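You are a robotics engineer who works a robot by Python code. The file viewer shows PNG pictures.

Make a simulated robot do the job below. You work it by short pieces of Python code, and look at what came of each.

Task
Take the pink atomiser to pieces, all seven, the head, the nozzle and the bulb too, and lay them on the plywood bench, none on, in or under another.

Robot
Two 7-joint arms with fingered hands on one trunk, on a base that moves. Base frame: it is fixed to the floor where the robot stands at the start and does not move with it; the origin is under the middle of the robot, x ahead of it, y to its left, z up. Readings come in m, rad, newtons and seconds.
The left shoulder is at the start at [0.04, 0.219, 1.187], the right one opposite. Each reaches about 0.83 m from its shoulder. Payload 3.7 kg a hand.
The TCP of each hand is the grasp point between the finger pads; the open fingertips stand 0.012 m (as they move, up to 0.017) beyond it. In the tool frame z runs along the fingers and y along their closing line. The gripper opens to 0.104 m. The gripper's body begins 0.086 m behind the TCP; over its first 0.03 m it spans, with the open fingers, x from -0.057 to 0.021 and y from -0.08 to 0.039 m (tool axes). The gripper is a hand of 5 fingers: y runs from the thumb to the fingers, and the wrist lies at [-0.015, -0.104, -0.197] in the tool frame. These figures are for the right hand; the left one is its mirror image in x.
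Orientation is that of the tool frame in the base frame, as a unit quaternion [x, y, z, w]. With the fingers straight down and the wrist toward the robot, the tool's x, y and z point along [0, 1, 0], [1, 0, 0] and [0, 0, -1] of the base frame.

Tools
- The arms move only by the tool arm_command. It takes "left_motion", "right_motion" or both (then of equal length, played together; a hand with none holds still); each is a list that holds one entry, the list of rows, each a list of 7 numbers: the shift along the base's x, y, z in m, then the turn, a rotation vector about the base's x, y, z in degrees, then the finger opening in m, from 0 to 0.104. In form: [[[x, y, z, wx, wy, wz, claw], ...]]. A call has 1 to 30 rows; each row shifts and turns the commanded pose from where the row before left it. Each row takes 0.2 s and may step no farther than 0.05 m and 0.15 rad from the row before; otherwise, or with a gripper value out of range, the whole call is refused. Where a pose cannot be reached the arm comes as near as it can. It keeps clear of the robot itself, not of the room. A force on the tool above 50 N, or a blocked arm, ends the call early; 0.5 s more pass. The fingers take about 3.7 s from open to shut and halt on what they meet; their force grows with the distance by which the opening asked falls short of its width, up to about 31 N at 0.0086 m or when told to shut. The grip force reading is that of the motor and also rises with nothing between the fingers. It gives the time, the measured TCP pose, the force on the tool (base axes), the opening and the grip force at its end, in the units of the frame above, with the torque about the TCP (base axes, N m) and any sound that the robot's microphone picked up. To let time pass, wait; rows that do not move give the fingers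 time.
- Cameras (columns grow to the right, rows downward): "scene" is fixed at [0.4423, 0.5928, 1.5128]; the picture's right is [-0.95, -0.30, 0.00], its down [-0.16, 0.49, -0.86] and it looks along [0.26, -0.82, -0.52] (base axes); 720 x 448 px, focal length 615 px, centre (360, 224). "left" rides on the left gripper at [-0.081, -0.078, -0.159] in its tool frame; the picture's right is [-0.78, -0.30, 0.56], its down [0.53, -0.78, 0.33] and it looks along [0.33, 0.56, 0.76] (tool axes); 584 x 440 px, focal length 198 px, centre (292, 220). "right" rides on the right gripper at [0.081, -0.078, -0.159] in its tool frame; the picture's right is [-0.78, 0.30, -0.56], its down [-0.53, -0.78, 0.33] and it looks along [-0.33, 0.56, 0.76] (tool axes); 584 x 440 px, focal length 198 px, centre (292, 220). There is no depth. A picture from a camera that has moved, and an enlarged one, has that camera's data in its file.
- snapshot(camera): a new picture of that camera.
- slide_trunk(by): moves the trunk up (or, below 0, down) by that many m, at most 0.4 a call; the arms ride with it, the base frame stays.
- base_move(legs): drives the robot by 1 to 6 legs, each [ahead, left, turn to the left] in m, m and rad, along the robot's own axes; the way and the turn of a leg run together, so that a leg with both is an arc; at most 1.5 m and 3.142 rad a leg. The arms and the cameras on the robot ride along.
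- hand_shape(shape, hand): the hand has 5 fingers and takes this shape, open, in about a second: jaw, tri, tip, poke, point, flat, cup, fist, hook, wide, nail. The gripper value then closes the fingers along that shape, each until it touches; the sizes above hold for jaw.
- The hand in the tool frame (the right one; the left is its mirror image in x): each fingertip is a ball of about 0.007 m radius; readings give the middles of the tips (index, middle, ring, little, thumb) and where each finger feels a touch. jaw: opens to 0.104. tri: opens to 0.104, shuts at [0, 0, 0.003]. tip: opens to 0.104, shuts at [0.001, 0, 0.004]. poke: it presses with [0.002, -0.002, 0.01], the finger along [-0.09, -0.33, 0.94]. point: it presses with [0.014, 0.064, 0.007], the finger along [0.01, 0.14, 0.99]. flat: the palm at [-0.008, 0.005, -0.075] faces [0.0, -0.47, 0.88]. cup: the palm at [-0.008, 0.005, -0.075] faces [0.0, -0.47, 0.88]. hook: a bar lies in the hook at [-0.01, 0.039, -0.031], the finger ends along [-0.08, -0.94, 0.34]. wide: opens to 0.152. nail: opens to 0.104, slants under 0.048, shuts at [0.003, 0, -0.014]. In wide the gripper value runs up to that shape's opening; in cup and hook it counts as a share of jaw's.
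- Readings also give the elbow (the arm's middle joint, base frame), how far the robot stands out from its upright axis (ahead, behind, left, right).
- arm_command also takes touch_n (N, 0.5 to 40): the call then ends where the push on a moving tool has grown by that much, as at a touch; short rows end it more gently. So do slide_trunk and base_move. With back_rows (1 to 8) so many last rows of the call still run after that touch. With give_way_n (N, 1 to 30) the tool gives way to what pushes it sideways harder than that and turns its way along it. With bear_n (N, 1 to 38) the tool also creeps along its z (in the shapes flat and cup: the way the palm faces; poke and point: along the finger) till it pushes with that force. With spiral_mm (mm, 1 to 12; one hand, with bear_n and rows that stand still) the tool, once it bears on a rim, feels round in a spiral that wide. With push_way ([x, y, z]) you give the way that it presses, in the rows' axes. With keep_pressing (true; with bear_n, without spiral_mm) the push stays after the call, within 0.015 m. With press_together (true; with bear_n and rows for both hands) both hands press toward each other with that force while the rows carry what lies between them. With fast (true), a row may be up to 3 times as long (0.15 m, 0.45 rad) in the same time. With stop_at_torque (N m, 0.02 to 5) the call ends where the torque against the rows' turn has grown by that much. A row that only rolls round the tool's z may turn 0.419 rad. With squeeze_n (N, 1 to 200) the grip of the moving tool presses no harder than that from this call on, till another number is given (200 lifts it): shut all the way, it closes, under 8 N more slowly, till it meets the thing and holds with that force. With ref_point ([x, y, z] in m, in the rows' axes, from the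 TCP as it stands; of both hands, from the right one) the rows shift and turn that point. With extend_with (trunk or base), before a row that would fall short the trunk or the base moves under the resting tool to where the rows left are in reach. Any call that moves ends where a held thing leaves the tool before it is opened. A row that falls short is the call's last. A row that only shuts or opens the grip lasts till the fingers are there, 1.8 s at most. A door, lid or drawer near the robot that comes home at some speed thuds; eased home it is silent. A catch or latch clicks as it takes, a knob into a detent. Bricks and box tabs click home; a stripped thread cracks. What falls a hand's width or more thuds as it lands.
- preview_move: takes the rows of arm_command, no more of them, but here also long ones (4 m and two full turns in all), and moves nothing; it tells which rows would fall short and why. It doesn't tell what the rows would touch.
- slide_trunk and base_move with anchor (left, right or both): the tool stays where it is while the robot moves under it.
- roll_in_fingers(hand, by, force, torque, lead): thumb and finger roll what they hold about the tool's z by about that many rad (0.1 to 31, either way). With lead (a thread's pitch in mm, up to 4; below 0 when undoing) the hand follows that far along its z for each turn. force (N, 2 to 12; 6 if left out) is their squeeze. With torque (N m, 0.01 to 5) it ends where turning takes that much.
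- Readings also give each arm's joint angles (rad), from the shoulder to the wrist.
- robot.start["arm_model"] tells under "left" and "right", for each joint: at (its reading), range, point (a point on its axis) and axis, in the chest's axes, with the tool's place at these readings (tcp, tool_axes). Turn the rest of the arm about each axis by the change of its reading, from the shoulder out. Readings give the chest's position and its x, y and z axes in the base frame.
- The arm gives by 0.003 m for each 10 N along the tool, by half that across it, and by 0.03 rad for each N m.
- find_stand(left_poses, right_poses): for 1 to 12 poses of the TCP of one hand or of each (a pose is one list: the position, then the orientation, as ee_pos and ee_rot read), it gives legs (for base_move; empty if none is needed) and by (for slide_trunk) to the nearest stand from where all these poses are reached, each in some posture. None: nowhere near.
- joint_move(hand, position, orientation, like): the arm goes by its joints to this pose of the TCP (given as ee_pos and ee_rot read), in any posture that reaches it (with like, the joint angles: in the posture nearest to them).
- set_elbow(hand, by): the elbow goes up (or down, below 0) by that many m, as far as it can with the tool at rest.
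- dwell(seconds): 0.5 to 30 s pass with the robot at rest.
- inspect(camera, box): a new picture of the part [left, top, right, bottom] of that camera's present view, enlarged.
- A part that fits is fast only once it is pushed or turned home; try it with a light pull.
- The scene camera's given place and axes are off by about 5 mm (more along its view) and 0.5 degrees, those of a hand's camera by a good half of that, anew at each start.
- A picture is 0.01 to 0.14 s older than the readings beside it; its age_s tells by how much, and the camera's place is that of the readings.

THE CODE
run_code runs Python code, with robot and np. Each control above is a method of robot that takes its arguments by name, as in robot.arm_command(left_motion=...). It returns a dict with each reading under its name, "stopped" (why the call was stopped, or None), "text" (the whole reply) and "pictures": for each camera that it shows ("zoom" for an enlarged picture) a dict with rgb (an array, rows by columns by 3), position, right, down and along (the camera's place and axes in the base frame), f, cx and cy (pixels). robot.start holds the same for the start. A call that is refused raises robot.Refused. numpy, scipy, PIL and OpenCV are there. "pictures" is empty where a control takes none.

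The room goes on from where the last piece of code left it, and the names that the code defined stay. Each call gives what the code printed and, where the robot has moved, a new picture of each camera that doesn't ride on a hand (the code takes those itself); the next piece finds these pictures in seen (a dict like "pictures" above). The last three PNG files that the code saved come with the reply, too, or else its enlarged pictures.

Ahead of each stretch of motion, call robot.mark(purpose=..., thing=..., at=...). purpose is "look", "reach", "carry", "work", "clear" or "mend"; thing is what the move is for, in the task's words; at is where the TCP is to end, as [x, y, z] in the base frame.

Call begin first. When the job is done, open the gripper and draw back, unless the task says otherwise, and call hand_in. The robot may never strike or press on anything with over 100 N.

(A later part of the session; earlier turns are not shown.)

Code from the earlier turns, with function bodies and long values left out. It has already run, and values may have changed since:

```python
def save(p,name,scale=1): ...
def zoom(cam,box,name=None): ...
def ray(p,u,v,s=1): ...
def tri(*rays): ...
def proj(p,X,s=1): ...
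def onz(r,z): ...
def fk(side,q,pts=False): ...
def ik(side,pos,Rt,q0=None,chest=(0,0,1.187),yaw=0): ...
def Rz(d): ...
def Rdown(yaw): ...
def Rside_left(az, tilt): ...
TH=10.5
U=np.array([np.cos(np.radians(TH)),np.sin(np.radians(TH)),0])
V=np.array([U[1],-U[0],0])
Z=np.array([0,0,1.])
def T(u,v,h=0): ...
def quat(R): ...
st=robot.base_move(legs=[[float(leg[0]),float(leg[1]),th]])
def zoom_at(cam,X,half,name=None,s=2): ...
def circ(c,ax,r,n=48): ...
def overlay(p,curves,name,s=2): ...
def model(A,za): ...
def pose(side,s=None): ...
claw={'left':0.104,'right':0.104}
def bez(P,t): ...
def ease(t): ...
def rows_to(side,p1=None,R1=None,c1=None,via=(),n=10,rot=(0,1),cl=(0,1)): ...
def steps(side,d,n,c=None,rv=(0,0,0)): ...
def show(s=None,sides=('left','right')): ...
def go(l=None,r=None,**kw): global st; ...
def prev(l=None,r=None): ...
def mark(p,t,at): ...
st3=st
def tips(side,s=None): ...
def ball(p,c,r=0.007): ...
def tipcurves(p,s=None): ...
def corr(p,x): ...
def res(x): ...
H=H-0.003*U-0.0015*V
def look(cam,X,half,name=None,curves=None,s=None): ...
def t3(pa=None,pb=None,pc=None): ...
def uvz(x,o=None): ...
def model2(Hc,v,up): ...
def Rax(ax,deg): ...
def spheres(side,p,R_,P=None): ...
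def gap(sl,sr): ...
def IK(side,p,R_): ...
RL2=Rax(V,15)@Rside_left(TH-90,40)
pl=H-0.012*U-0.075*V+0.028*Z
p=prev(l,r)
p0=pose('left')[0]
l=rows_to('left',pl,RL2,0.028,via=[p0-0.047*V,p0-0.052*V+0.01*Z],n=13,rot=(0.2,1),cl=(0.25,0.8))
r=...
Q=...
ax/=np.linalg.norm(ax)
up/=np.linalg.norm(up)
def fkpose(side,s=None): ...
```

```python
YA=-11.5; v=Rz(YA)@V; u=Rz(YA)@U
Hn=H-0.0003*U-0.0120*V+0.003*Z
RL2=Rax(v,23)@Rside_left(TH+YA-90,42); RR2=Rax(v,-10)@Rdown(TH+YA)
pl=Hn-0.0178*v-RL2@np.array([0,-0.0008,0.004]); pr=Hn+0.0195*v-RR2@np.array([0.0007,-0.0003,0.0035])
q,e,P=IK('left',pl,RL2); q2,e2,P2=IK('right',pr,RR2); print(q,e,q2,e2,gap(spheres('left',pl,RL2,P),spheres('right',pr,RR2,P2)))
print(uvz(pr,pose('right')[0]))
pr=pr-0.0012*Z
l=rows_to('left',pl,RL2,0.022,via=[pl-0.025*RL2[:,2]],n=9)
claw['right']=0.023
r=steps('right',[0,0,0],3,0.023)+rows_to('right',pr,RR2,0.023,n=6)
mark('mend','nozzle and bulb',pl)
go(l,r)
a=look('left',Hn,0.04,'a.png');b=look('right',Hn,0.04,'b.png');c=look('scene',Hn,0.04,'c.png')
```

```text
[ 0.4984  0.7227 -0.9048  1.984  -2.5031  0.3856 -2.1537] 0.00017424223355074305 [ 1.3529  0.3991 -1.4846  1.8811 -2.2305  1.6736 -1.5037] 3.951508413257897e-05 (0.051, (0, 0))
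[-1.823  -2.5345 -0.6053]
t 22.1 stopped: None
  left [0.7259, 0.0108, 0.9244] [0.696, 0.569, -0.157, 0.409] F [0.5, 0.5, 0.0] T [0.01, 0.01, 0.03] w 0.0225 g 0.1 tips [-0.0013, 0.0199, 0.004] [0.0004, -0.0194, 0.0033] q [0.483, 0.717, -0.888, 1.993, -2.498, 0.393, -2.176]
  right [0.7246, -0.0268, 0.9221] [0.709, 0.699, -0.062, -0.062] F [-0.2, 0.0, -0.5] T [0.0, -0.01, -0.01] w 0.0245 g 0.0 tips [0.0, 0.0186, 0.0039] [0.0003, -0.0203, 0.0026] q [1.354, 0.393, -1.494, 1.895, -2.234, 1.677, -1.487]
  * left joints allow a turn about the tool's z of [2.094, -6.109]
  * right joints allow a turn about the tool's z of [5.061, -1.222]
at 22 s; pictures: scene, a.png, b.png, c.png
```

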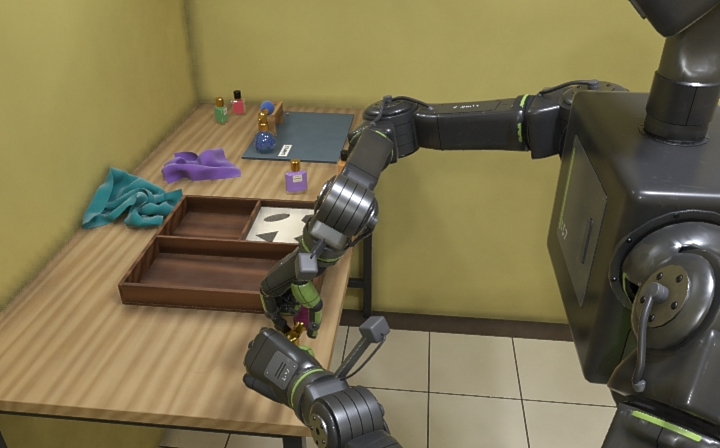

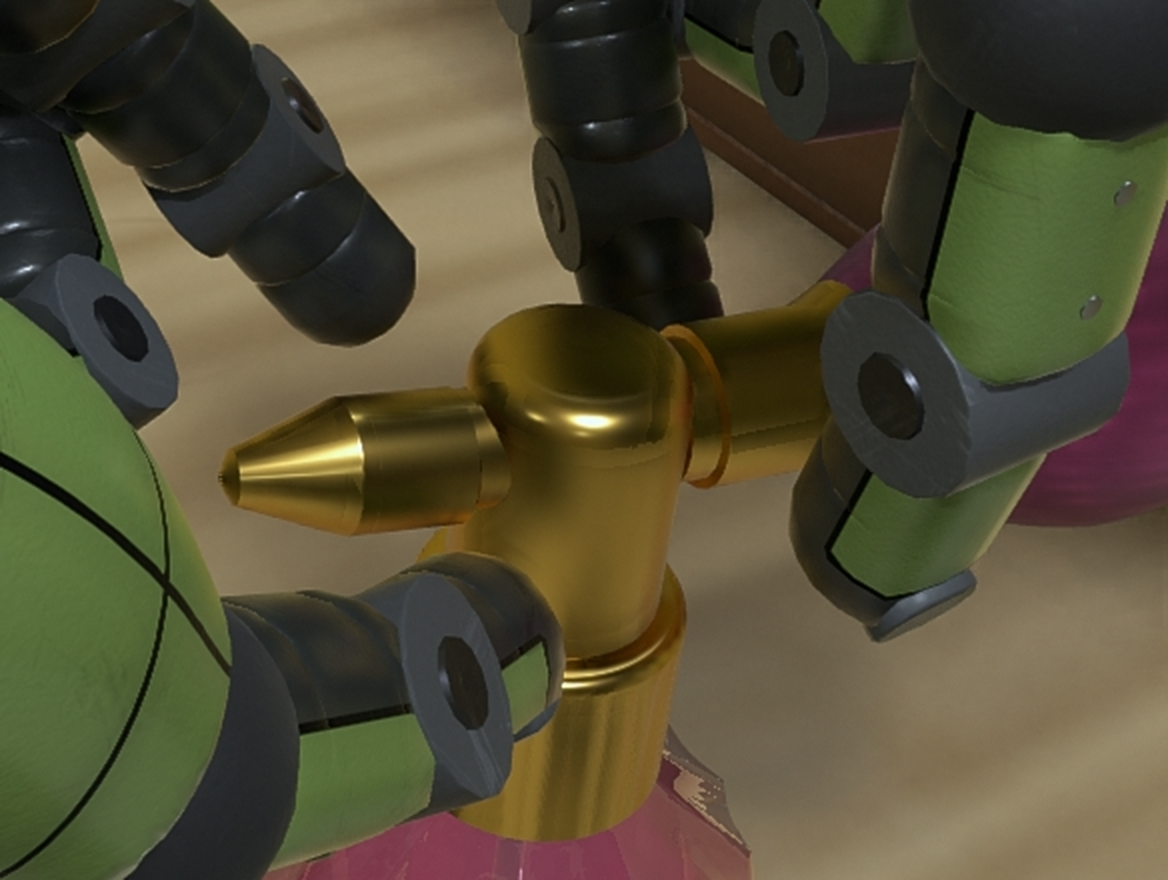

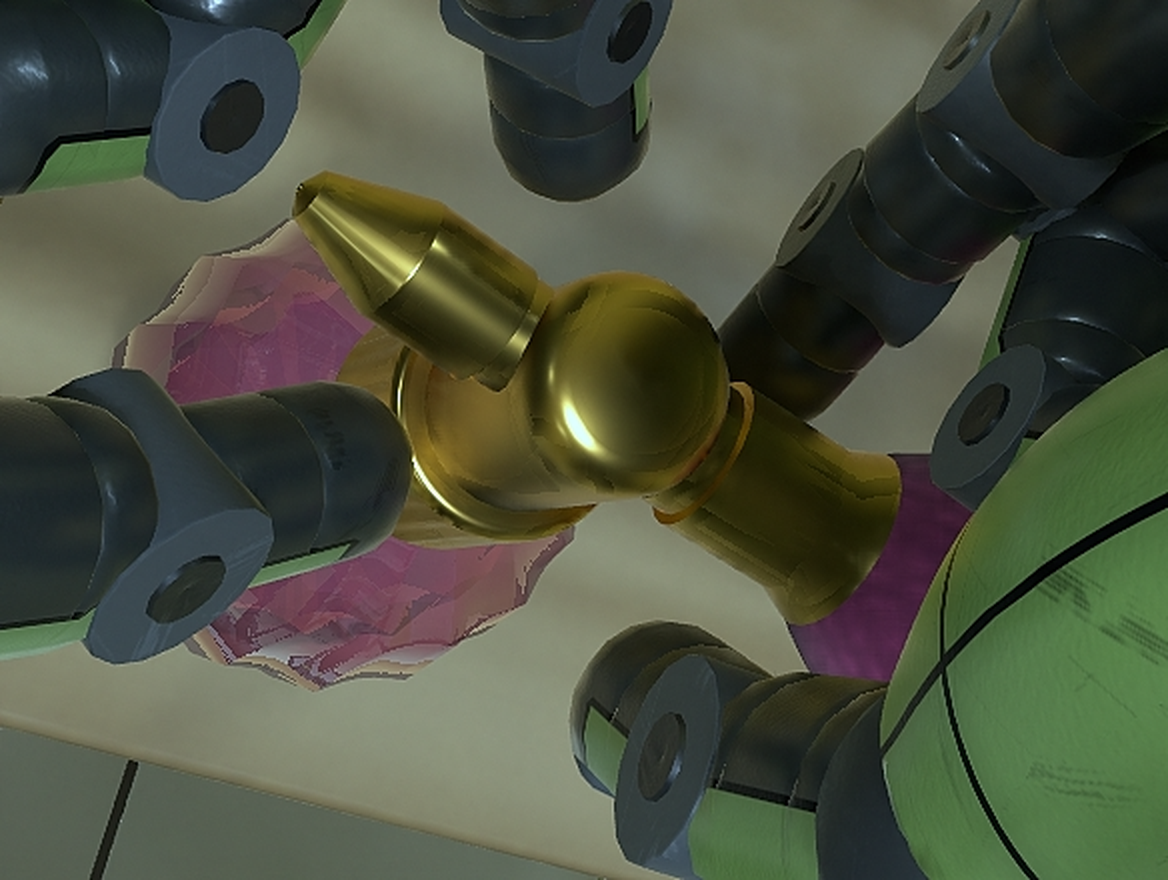

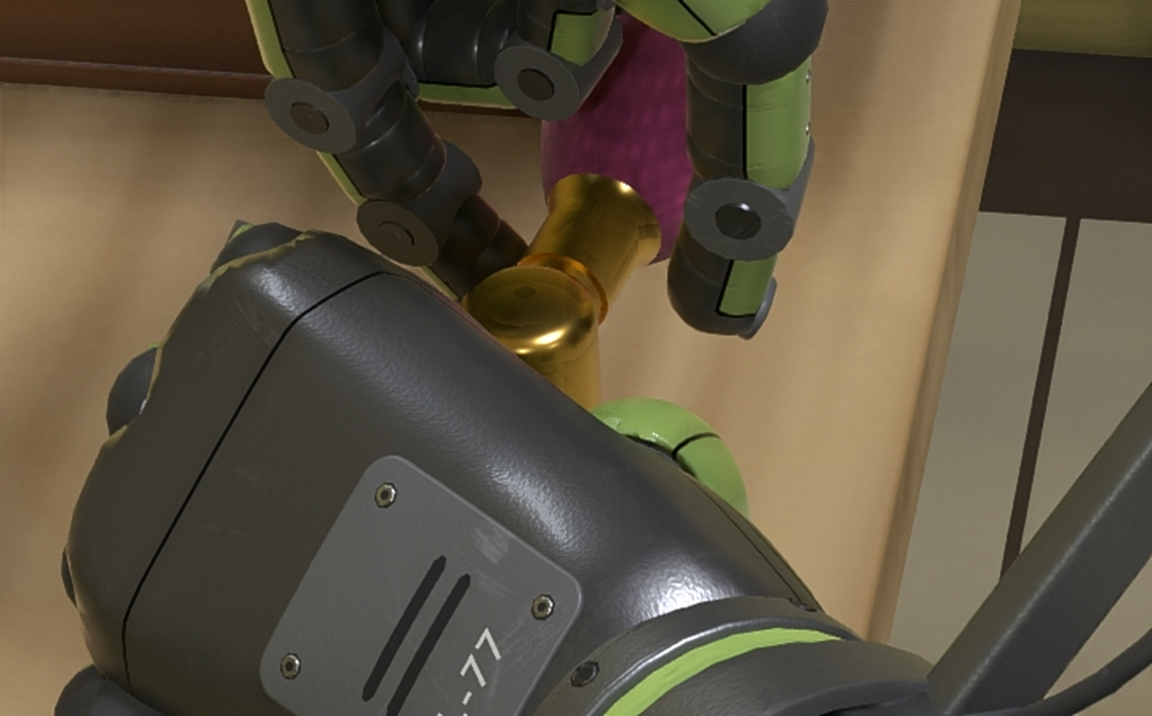

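```python
Q=dict(tip=t3((231,477),(309,195)),cone=t3((343,466),(402,258)),nb=t3((460,456),(503,324)),fer=t3((692,406),(703,453)),
 li=t3((344,274),(570,124)),lt=t3((476,641),(326,469)),ri=t3((650,312),(785,355)),rt=t3((882,525),(658,708)),
 fer2=t3(None,(703,453),(566,290)),neck2=t3(None,(843,541),(605,219)),ri2=t3(None,(785,355),(481,262)),rt2=t3(None,(658,708),(716,284)))
def loc(x): d=x-Hn; return (np.array([d@u,d@v,d[2]])*1000).round(1)
for k,(x,e) in Q.items(): print(k,loc(x),e)
print('L mid',loc((Q['li'][0]+Q['lt'][0])/2),'R mid',loc((Q['ri'][0]+Q['rt'][0])/2),loc((Q['ri2'][0]+Q['rt2'][0])/2))
for h in ('left','right'): print(h,[loc(tips(h)[i]) for i in (0,4)],loc((tips(h)[0]+tips(h)[4])/2))
```

```text
tip [  0.3 -33.2   0.1] [0.2, 0.2]
cone [  0.2 -22.9  -1. ] [0.1, 0.1]
nb [  0.6 -11.3  -2.8] [0.0, 0.0]
fer [-0.2 11.6 -1.4] [0.2, 0.2]
li [ 16.  -17.6   8. ] [0.0, 0.0]
lt [-18.2 -18.1  -6.2] [0.4, 0.4]
ri [11.9 13.8  0.7] [0.3, 0.3]
rt [-23.7  16.3   2.5] [0.3, 0.3]
fer2 [-0.6 10.6  0.4] [0.2, 0.2]
neck2 [-0.  27.9 -0. ] [0.6, 0.6]
ri2 [14.5 15.6 -2.7] [1.2, 1.2]
rt2 [-23.5  14.9   4.4] [0.5, 0.5]
L mid [ -1.1 -17.9   0.9] R mid [-5.9 15.1  1.6] [-4.5 15.3  0.8]
left [array([ 18.2, -16.4,   8.8]), array([-17.6, -18.2,  -7.3])] [  0.3 -17.3   0.8]
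right [array([16.2, 17.2, -6.8]), array([-21.8,  17.1,   1.3])] [-2.8 17.2 -2.8]
at 22 s; pictures: none, as the robot has not moved
```

```python
l=steps('left',-0.0016*Z+0.0008*u+0.0002*v,2,0.02)+steps('left',[0,0,0],3,0.0)
r=steps('right',0.0042*u+0.0036*v,2,0.023)+steps('right',[0,0,0],3,0.0)
mark('reach','nozzle and bulb',pl)
go(l,r,squeeze_n=10)
a=look('left',Hn,0.04,'a.png');b=look('right',Hn,0.04,'b.png')
```

```text
t 24.6 stopped: None
  left [0.726, 0.0108, 0.9239] [0.696, 0.569, -0.157, 0.409] F [-0.5, -0.5, 2.4] T [-0.01, 0.03, 0.01] w 0.0057 g 9.6 tips [-0.0009, 0.0087, 0.0049] [-0.0011, -0.0121, 0.003] q [0.483, 0.717, -0.888, 1.99, -2.496, 0.391, -2.176]
  right [0.7268, -0.031, 0.9228] [0.709, 0.699, -0.062, -0.062] F [0.7, -0.3, 0.1] T [-0.02, 0.03, 0.02] w 0.0104 g 10.0 tips [0.0007, 0.0102, 0.0046] [0.0004, -0.0131, 0.002] q [1.356, 0.403, -1.494, 1.89, -2.234, 1.669, -1.497]
  * left_mean force [-0.43, -0.19, 1.43]
  * left_touch [[-0.0006, 0.0048, 0.005], None, None, None, [0.0012, -0.0073, 0.0034]]
  * right_mean force [0.89, -0.03, 0.13]
  * right_touch [[0.0015, 0.006, 0.0034], None, None, None, [0.0003, -0.0095, 0.0023]]
  * left joints allow a turn about the tool's z of [2.094, -6.109]
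  * right joints allow a turn about the tool's z of [5.061, -1.222]
at 25 s; pictures: scene, a.png, b.png
```

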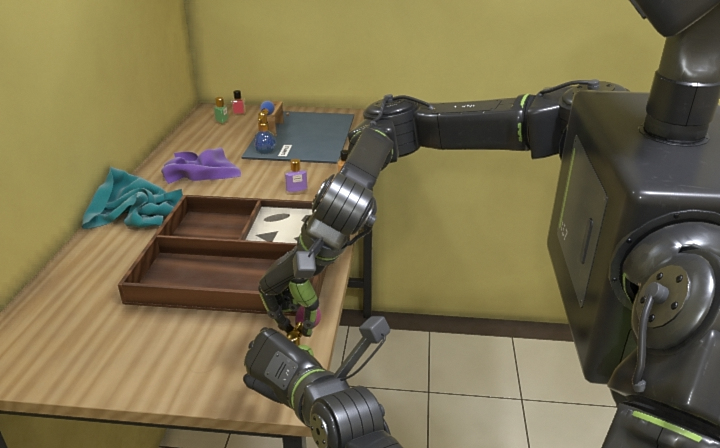

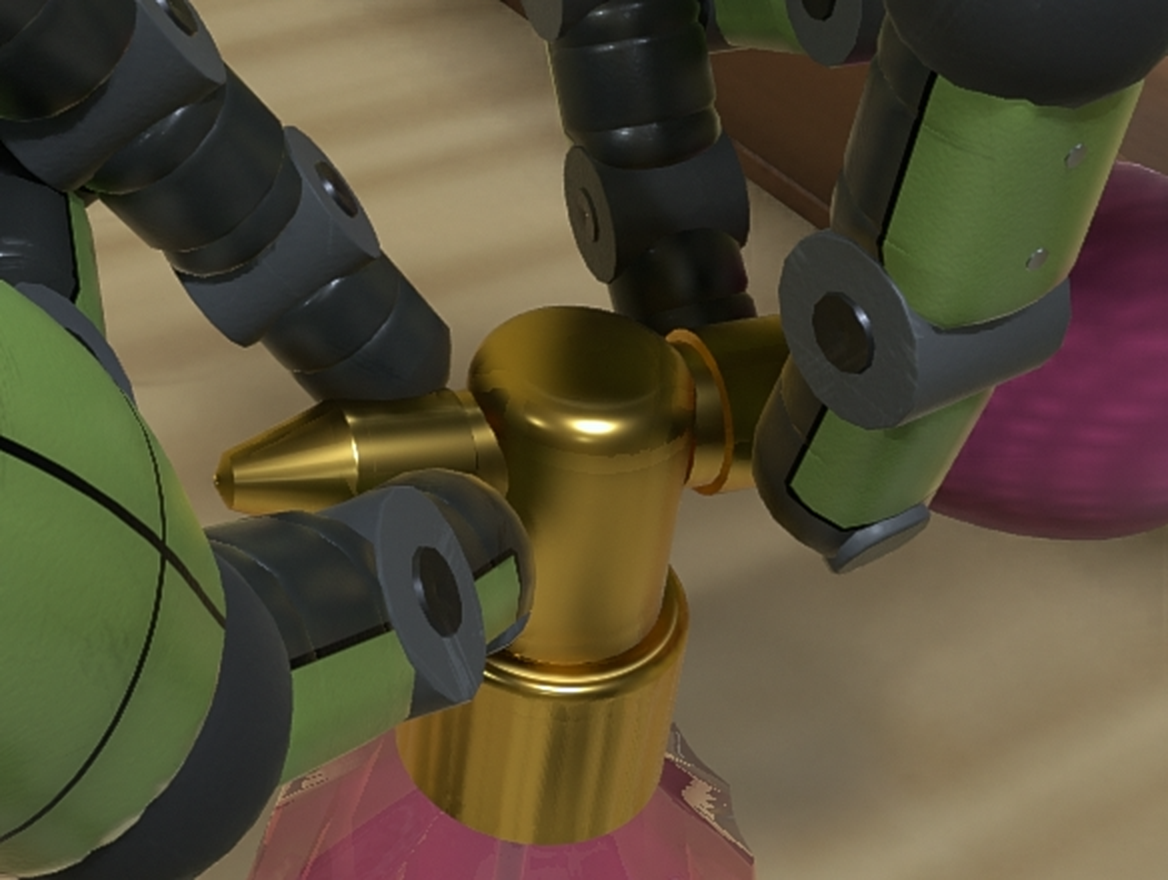

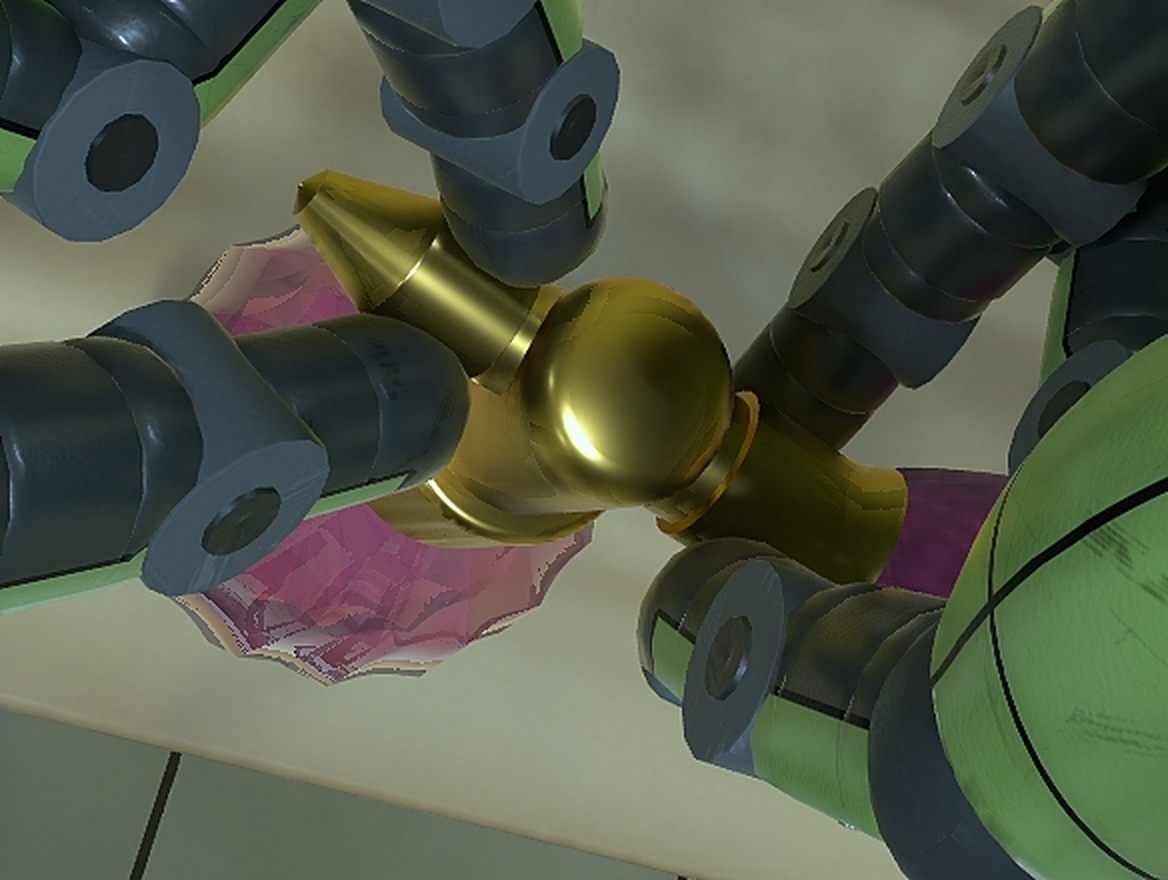

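```python
mark('work','nozzle and bulb',pose('right')[0]+0.003*v)
go(steps('left',-0.003*v-0.0005*Z,5),steps('right',0.003*v,5),squeeze_n=14)
print(np.array(st['left_ft_force'])@v,np.array(st['right_ft_force'])@v)
a=look('left',Hn,0.04,'a.png');b=look('right',Hn,0.04,'b.png')
```

```text
t 26.0 stopped: stopped in row 4 (left hand): the held thing left the tool; the commanded pose is now the measured one
  left [0.7246, 0.0136, 0.9238] [0.697, 0.567, -0.159, 0.409] F [-4.8, 1.3, 1.0] T [-0.01, -0.01, -0.02] w 0.0 g 13.6 tips [-0.004, -0.0011, 0.0018] [0.0045, -0.0078, 0.0033] q [0.485, 0.73, -0.895, 1.995, -2.482, 0.38, -2.178]
  right [0.7322, -0.0326, 0.9229] [0.716, 0.693, -0.06, -0.06] F [3.2, -0.9, -0.3] T [-0.08, 0.01, -0.19] w 0.0096 g 14.1 tips [0.0103, 0.0109, 0.0054] [0.0051, -0.0126, 0.0017] q [1.358, 0.407, -1.492, 1.883, -2.236, 1.674, -1.494]
  * right_touch [[0.011, 0.0068, 0.0044], None, None, None, [0.004, -0.0079, 0.0028]]
  * left joints allow a turn about the tool's z of [2.094, -6.109]
  * right joints allow a turn about the tool's z of [5.061, -1.222]
  * stopped in row 4 (left hand) the held thing left the tool; the commanded pose is now the measured one
-1.216030452804348 0.8440152250414451
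at 27 s; pictures: scene, a.png, b.png
```

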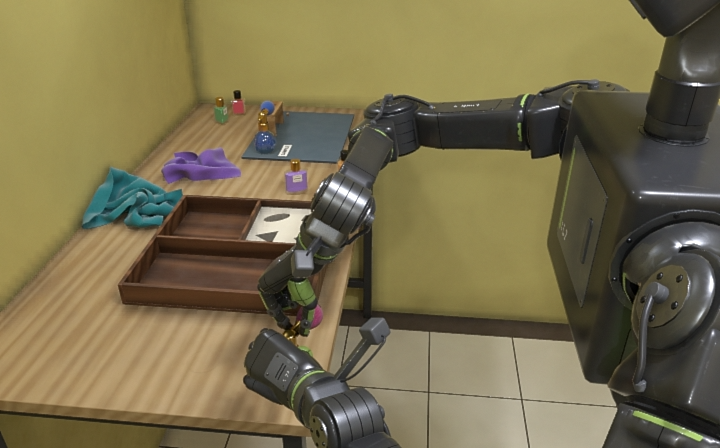

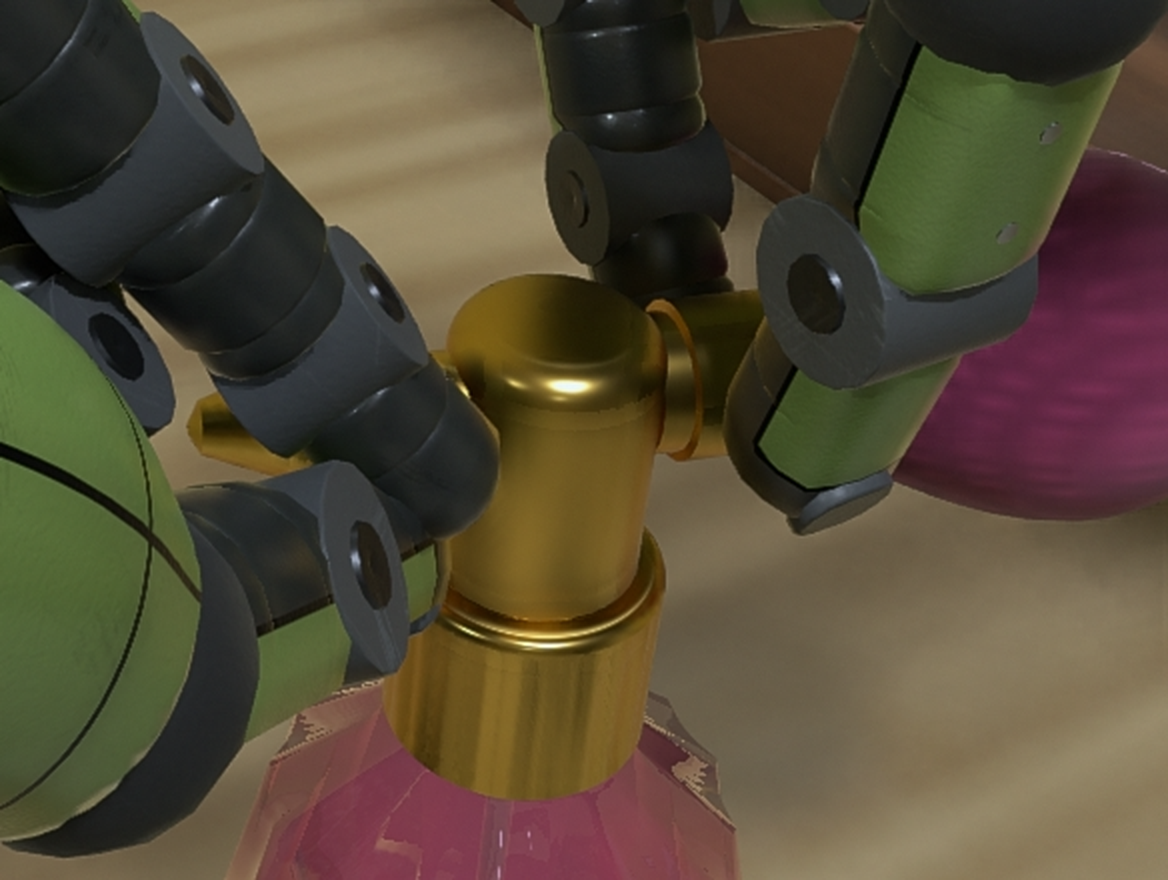

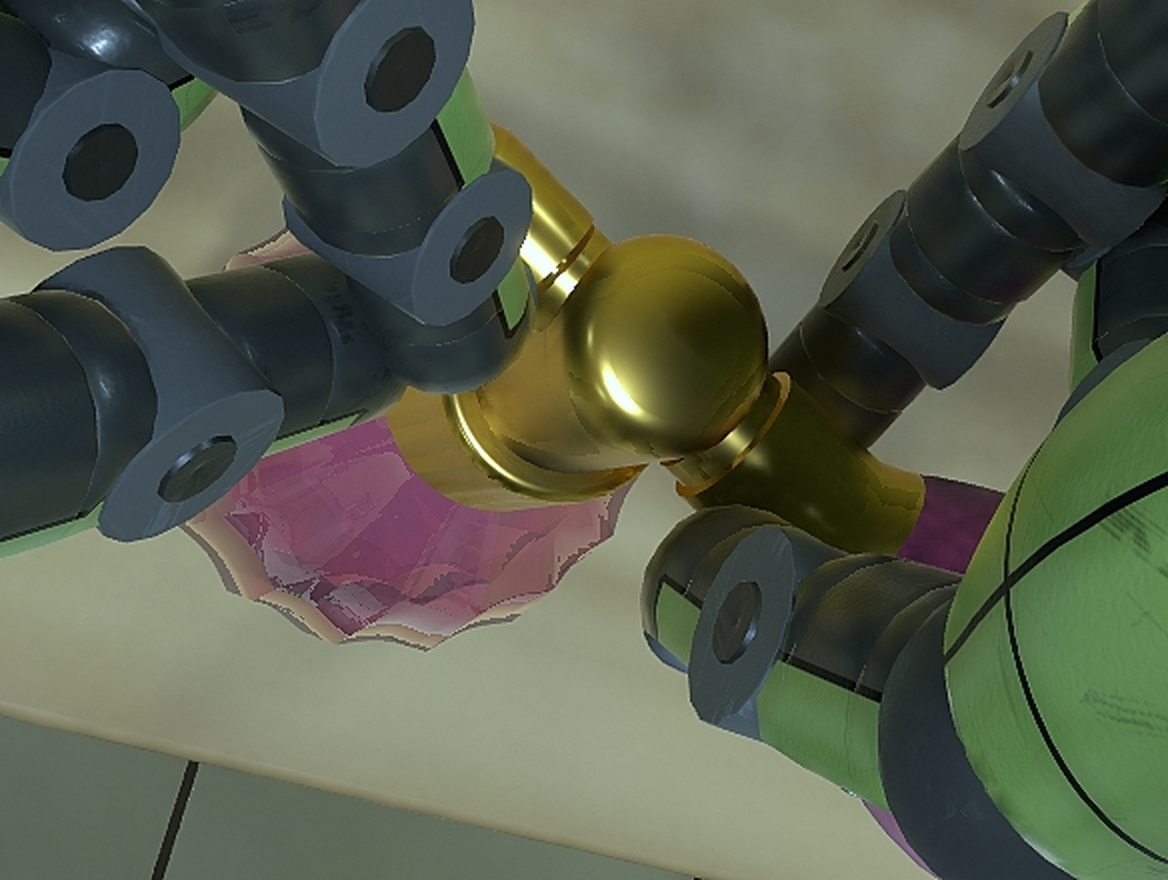

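```python
print(st['text'])
a=look('left',Hn-0.02*Z,0.07,'a.png',[]);b=look('right',Hn,0.07,'b.png',[]);c=look('scene',Hn+0.03*Z,0.07,'c.png',[])
```

```text
t: 26.0
left_ee_pos: [0.7246, 0.0136, 0.9238]
left_ee_rot: [0.697, 0.567, -0.159, 0.409]
left_ft_force: [-4.8, 1.3, 1.0]
left_ft_torque: [-0.01, -0.01, -0.02]
left_gripper_width: 0.0
left_grasp_force: 13.6
left_shape: tip
left_fingertips: [[-0.004, -0.0011, 0.0018], [0.0071, -0.0025, -0.0472], [0.0247, -0.007, -0.0552], [0.0362, -0.008, -0.0617], [0.0045, -0.0078, 0.0033]]
left_joint angles: [0.485, 0.73, -0.895, 1.995, -2.482, 0.38, -2.178]
left_elbow: [0.3589, 0.3588, 0.9743]
right_ee_pos: [0.7322, -0.0326, 0.9229]
right_ee_rot: [0.716, 0.693, -0.06, -0.06]
right_ft_force: [3.2, -0.9, -0.3]
right_ft_torque: [-0.08, 0.01, -0.19]
right_gripper_width: 0.0096
right_grasp_force: 14.1
right_shape: tip
right_fingertips: [[0.0103, 0.0109, 0.0054], [-0.0082, -0.0016, -0.058], [-0.0251, -0.0045, -0.0655], [-0.0376, -0.0057, -0.0703], [0.0051, -0.0126, 0.0017]]
right_touch: [[0.011, 0.0068, 0.0044], -, -, -, [0.004, -0.0079, 0.0028]]
right_joint angles: [1.358, 0.407, -1.492, 1.883, -2.236, 1.674, -1.494]
right_elbow: [0.6636, -0.3384, 1.1242]
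left joints allow a turn about the tool's z of: [2.094, -6.109]
right joints allow a turn about the tool's z of: [5.061, -1.222]
trunk travel left (down, up): [-0.423, 0.048]
robot x, y, heading: [0.2752, -0.084, 0.193]
stands out: [0.512, 0.327, 0.495, 0.385]
chest position: [0.2772, -0.0815, 1.1857]
chest axes: [[0.9816, 0.1908, -0.0021], [-0.1908, 0.9816, -0.0005], [0.002, 0.0009, 1.0]]
stopped in row 4 (left hand): the held thing left the tool; the commanded pose is now the measured one
at 27 s; pictures: a.png, b.png, c.png
```

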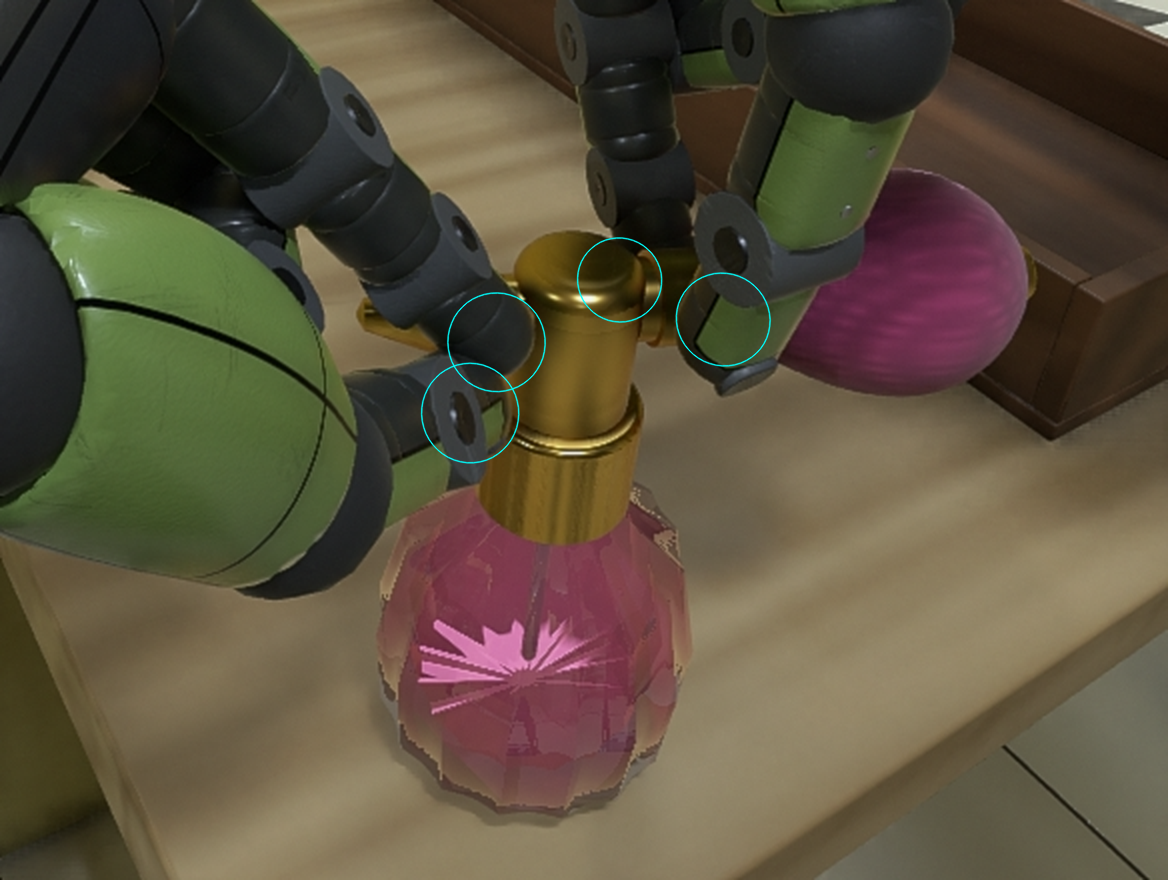

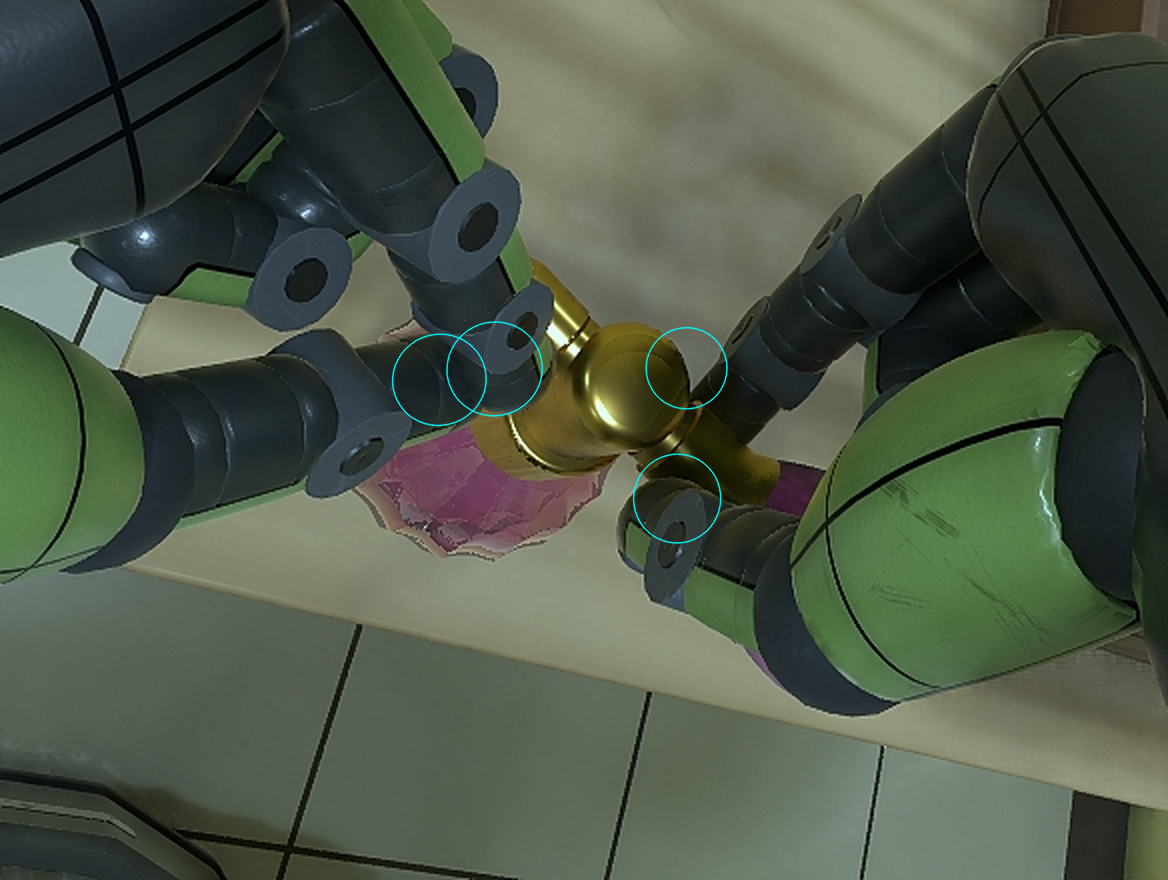

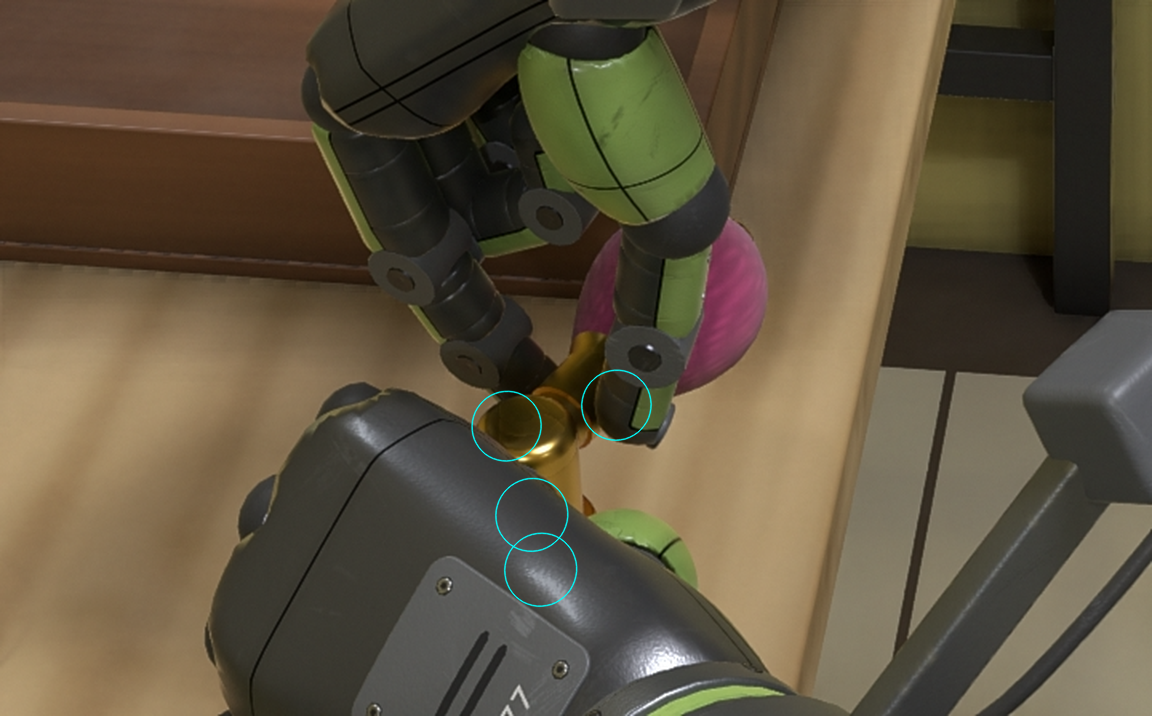

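```python
st=robot.dwell(seconds=0.5); show()
print(robot.snapshot(camera='left').keys())
print(robot.preview_move(left_motion=[[[0,0,0,0,0,0,0.0]]])['text'])
```

```text
t 27.5 stopped: None
  left [0.7251, 0.0131, 0.924] [0.697, 0.566, -0.158, 0.411] F [-0.8, 0.0, -0.3] T [-0.01, 0.0, -0.04] w 0.0004 g 2.6 tips [-0.0035, 0.0007, 0.0033] [0.0056, -0.0072, 0.0014] q [0.487, 0.728, -0.894, 1.991, -2.484, 0.38, -2.178]
  right [0.7317, -0.0333, 0.922] [0.713, 0.696, -0.061, -0.062] F [0.7, -0.5, 0.2] T [0.01, 0.01, -0.01] w 0.0084 g 13.8 tips [0.0006, 0.0114, 0.0046] [0.0037, -0.0123, 0.0019] q [1.356, 0.408, -1.494, 1.887, -2.234, 1.669, -1.497]
  * left_mean force [-1.0, 0.97, 0.39]
  * right_mean force [0.81, -1.5, -0.27]
  * right_touch [[0.0024, 0.0079, 0.0034], None, None, None, [0.0019, -0.0083, 0.0031]]
dict_keys(['stopped', 'text', 'taken', 'pictures'])
every row is in reach
left fingertips at the last pose, as now bent (base frame): [[0.726, 0.007, 0.926], [0.712, 0.057, 0.95], [0.713, 0.074, 0.942], [0.714, 0.086, 0.937], [0.72, 0.014, 0.918]]
at 28 s; pictures: scene
```

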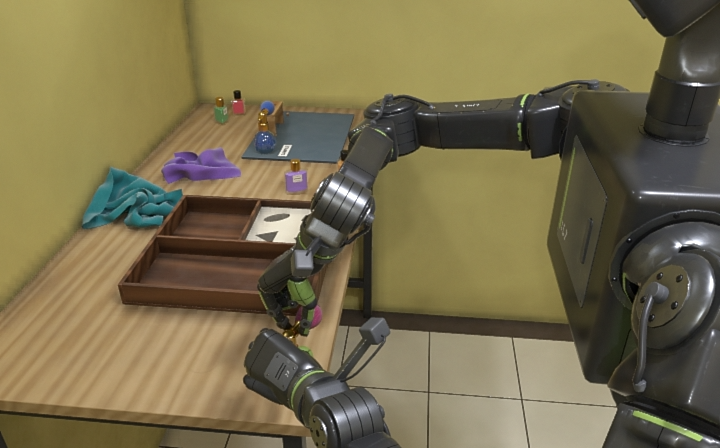

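```python
pb,Rb=pose('right'); P2=[np.array(st['chest axes']).T@x+st['chest position'] for x in fk('right',st['right_joint angles'],True)[2]]
for yaw in (-12,-20):
  vv=Rz(yaw)@V
  for tau,rl in [(65,20),(70,20),(70,28),(75,20),(75,28),(80,25),(80,35)]:
    Ra=Rax(vv,rl)@Rside_left(TH+yaw-90,tau)
    pa=Hn+0.004*U-0.018*vv-0.003*Ra[:,2]
    q,e,P=IK('left',pa-0.03*vv,Ra)
    print(yaw,tau,rl,q.round(2),round(e,3),P[3].round(2),gap(spheres('left',pa,Ra,P),spheres('right',pb,Rb,P2)))
```

```text
-12 65 20 [ 0.57  0.67 -0.89  2.12 -2.76  0.91 -2.1 ] 0.0 [0.38 0.35 0.98] (0.024, (0, 3))
-12 70 20 [ 0.43  0.5  -0.7   2.14 -2.81  1.09 -2.32] 0.005 [0.38 0.31 0.94] (0.017, (0, 3))
-12 70 28 [ 0.09  0.1  -0.3   2.16 -2.81  1.04 -2.95] 0.026 [0.32 0.17 0.87] (0.031, (5, 4))
-12 75 20 [ 0.7   0.64 -1.    2.14 -2.81  1.11 -2.07] 0.049 [0.42 0.35 0.99] (0.013, (2, 0))
-12 75 28 [ 0.12  0.13 -0.32  2.16 -2.81  1.06 -2.95] 0.099 [0.32 0.19 0.88] (0.024, (5, 4))
-12 80 25 [ 1.15  0.7  -1.49  2.14 -2.81  1.12 -1.73] 0.149 [0.47 0.37 1.08] (0.015, (5, 4))
-12 80 35 [ 0.08  0.21 -0.36  2.16 -2.81  0.88 -2.95] 0.184 [0.3  0.21 0.88] (0.021, (5, 4))
-20 65 20 [ 0.68  0.73 -0.96  2.04 -2.54  0.76 -2.25] 0.0 [0.4  0.37 1.  ] (0.024, (2, 0))
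-20 70 20 [ 0.68  0.7  -0.96  2.07 -2.64  0.87 -2.23] 0.0 [0.4  0.36 1.  ] (0.016, (2, 0))
-20 70 28 [ 0.54  0.69 -0.89  2.1  -2.81  0.74 -2.24] 0.0 [0.38 0.36 0.98] (0.032, (5, 4))
-20 75 20 [ 0.69  0.66 -0.97  2.1  -2.73  0.98 -2.22] 0.0 [0.41 0.35 0.99] (0.01, (2, 0))
-20 75 28 [ 0.32  0.45 -0.6   2.13 -2.81  0.94 -2.6 ] 0.001 [0.35 0.29 0.92] (0.025, (5, 4))
-20 80 25 [ 0.32  0.35 -0.54  2.13 -2.81  1.1  -2.72] 0.043 [0.36 0.26 0.91] (0.016, (5, 4))
-20 80 35 [ 0.13  0.26 -0.41  2.13 -2.81  0.86 -2.95] 0.062 [0.32 0.22 0.88] (0.023, (5, 4))
at 28 s; pictures: none, as the robot has not moved
```

```python
top=t3((580,266),(636,385),(527,430)); fer=t3((650,298),(670,437)); print(uvz(top[0]),top[1],uvz(fer[0]),fer[1])
tipn=onz(ray(a,368,315,2),fer[0][2]); end=onz(ray(a,1025,271,2),fer[0][2]); ax=end-tipn; YA=np.degrees(np.arctan2(ax@U,ax@V)); print(uvz(tipn),uvz(end),YA)
v=Rz(YA)@V; u=Rz(YA)@U
Hn=top[0]-0.0075*Z
RL3=Rax(v,27)@Rside_left(TH+YA-90,70)
pl=Hn-0.021*v-0.028*RL3[:,2]
p0,Rc=pose('left')
l=rows_to('left',pl,RL3,0.022,via=[p0-0.025*Rc[:,2]-0.006*u],n=8,rot=(0.2,1),cl=(0.4,1))
p=prev(l)
if 'every row' in p['text'] and -30<YA<-12:
    mark('mend','nozzle',pl); go(l)
    a=look('left',Hn,0.055,'a.png');b=look('right',Hn,0.055,'b.png');c=look('scene',Hn,0.055,'c.png')
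```

```text
[  4.614  -11.3368   9.9542] [1.3, 1.5, 0.2] [-0.1558 -0.2563  3.4865] [1.2, 1.2]
[ 16.5073 -43.0318   3.4865] [-22.9849  60.9305   3.4865] -20.800334556628705
every row is in reach
left fingertips at the last pose, as now bent (base frame): [[0.726, 0.017, 0.944], [0.706, 0.051, 0.986], [0.706, 0.07, 0.986], [0.707, 0.082, 0.986], [0.721, 0.026, 0.94]]
t 29.7 stopped: None
  left [0.7248, 0.022, 0.9445] [0.76, 0.585, 0.017, 0.282] F [-0.1, -0.6, 0.3] T [-0.02, 0.02, 0.02] w 0.0212 g 0.1 tips [0.0002, 0.0181, 0.0037] [0.0006, -0.0196, 0.0024] q [0.579, 0.665, -0.895, 2.18, -2.793, 0.871, -2.217]
  right [0.7314, -0.0332, 0.9219] [0.712, 0.697, -0.061, -0.062] F [-0.3, -0.2, 1.0] T [-0.01, 0.05, -0.03] w 0.0084 g 13.9 tips [0.0019, 0.0102, 0.0038] [0.0011, -0.0128, 0.0027] q [1.356, 0.408, -1.494, 1.888, -2.234, 1.669, -1.497]
  * right_touch [[0.0026, 0.006, 0.0036], None, None, None, [0.0009, -0.0075, 0.0032]]
  * left joints allow a turn about the tool's z of [0.524, -0.175]
at 30 s; pictures: scene, a.png, b.png, c.png
```

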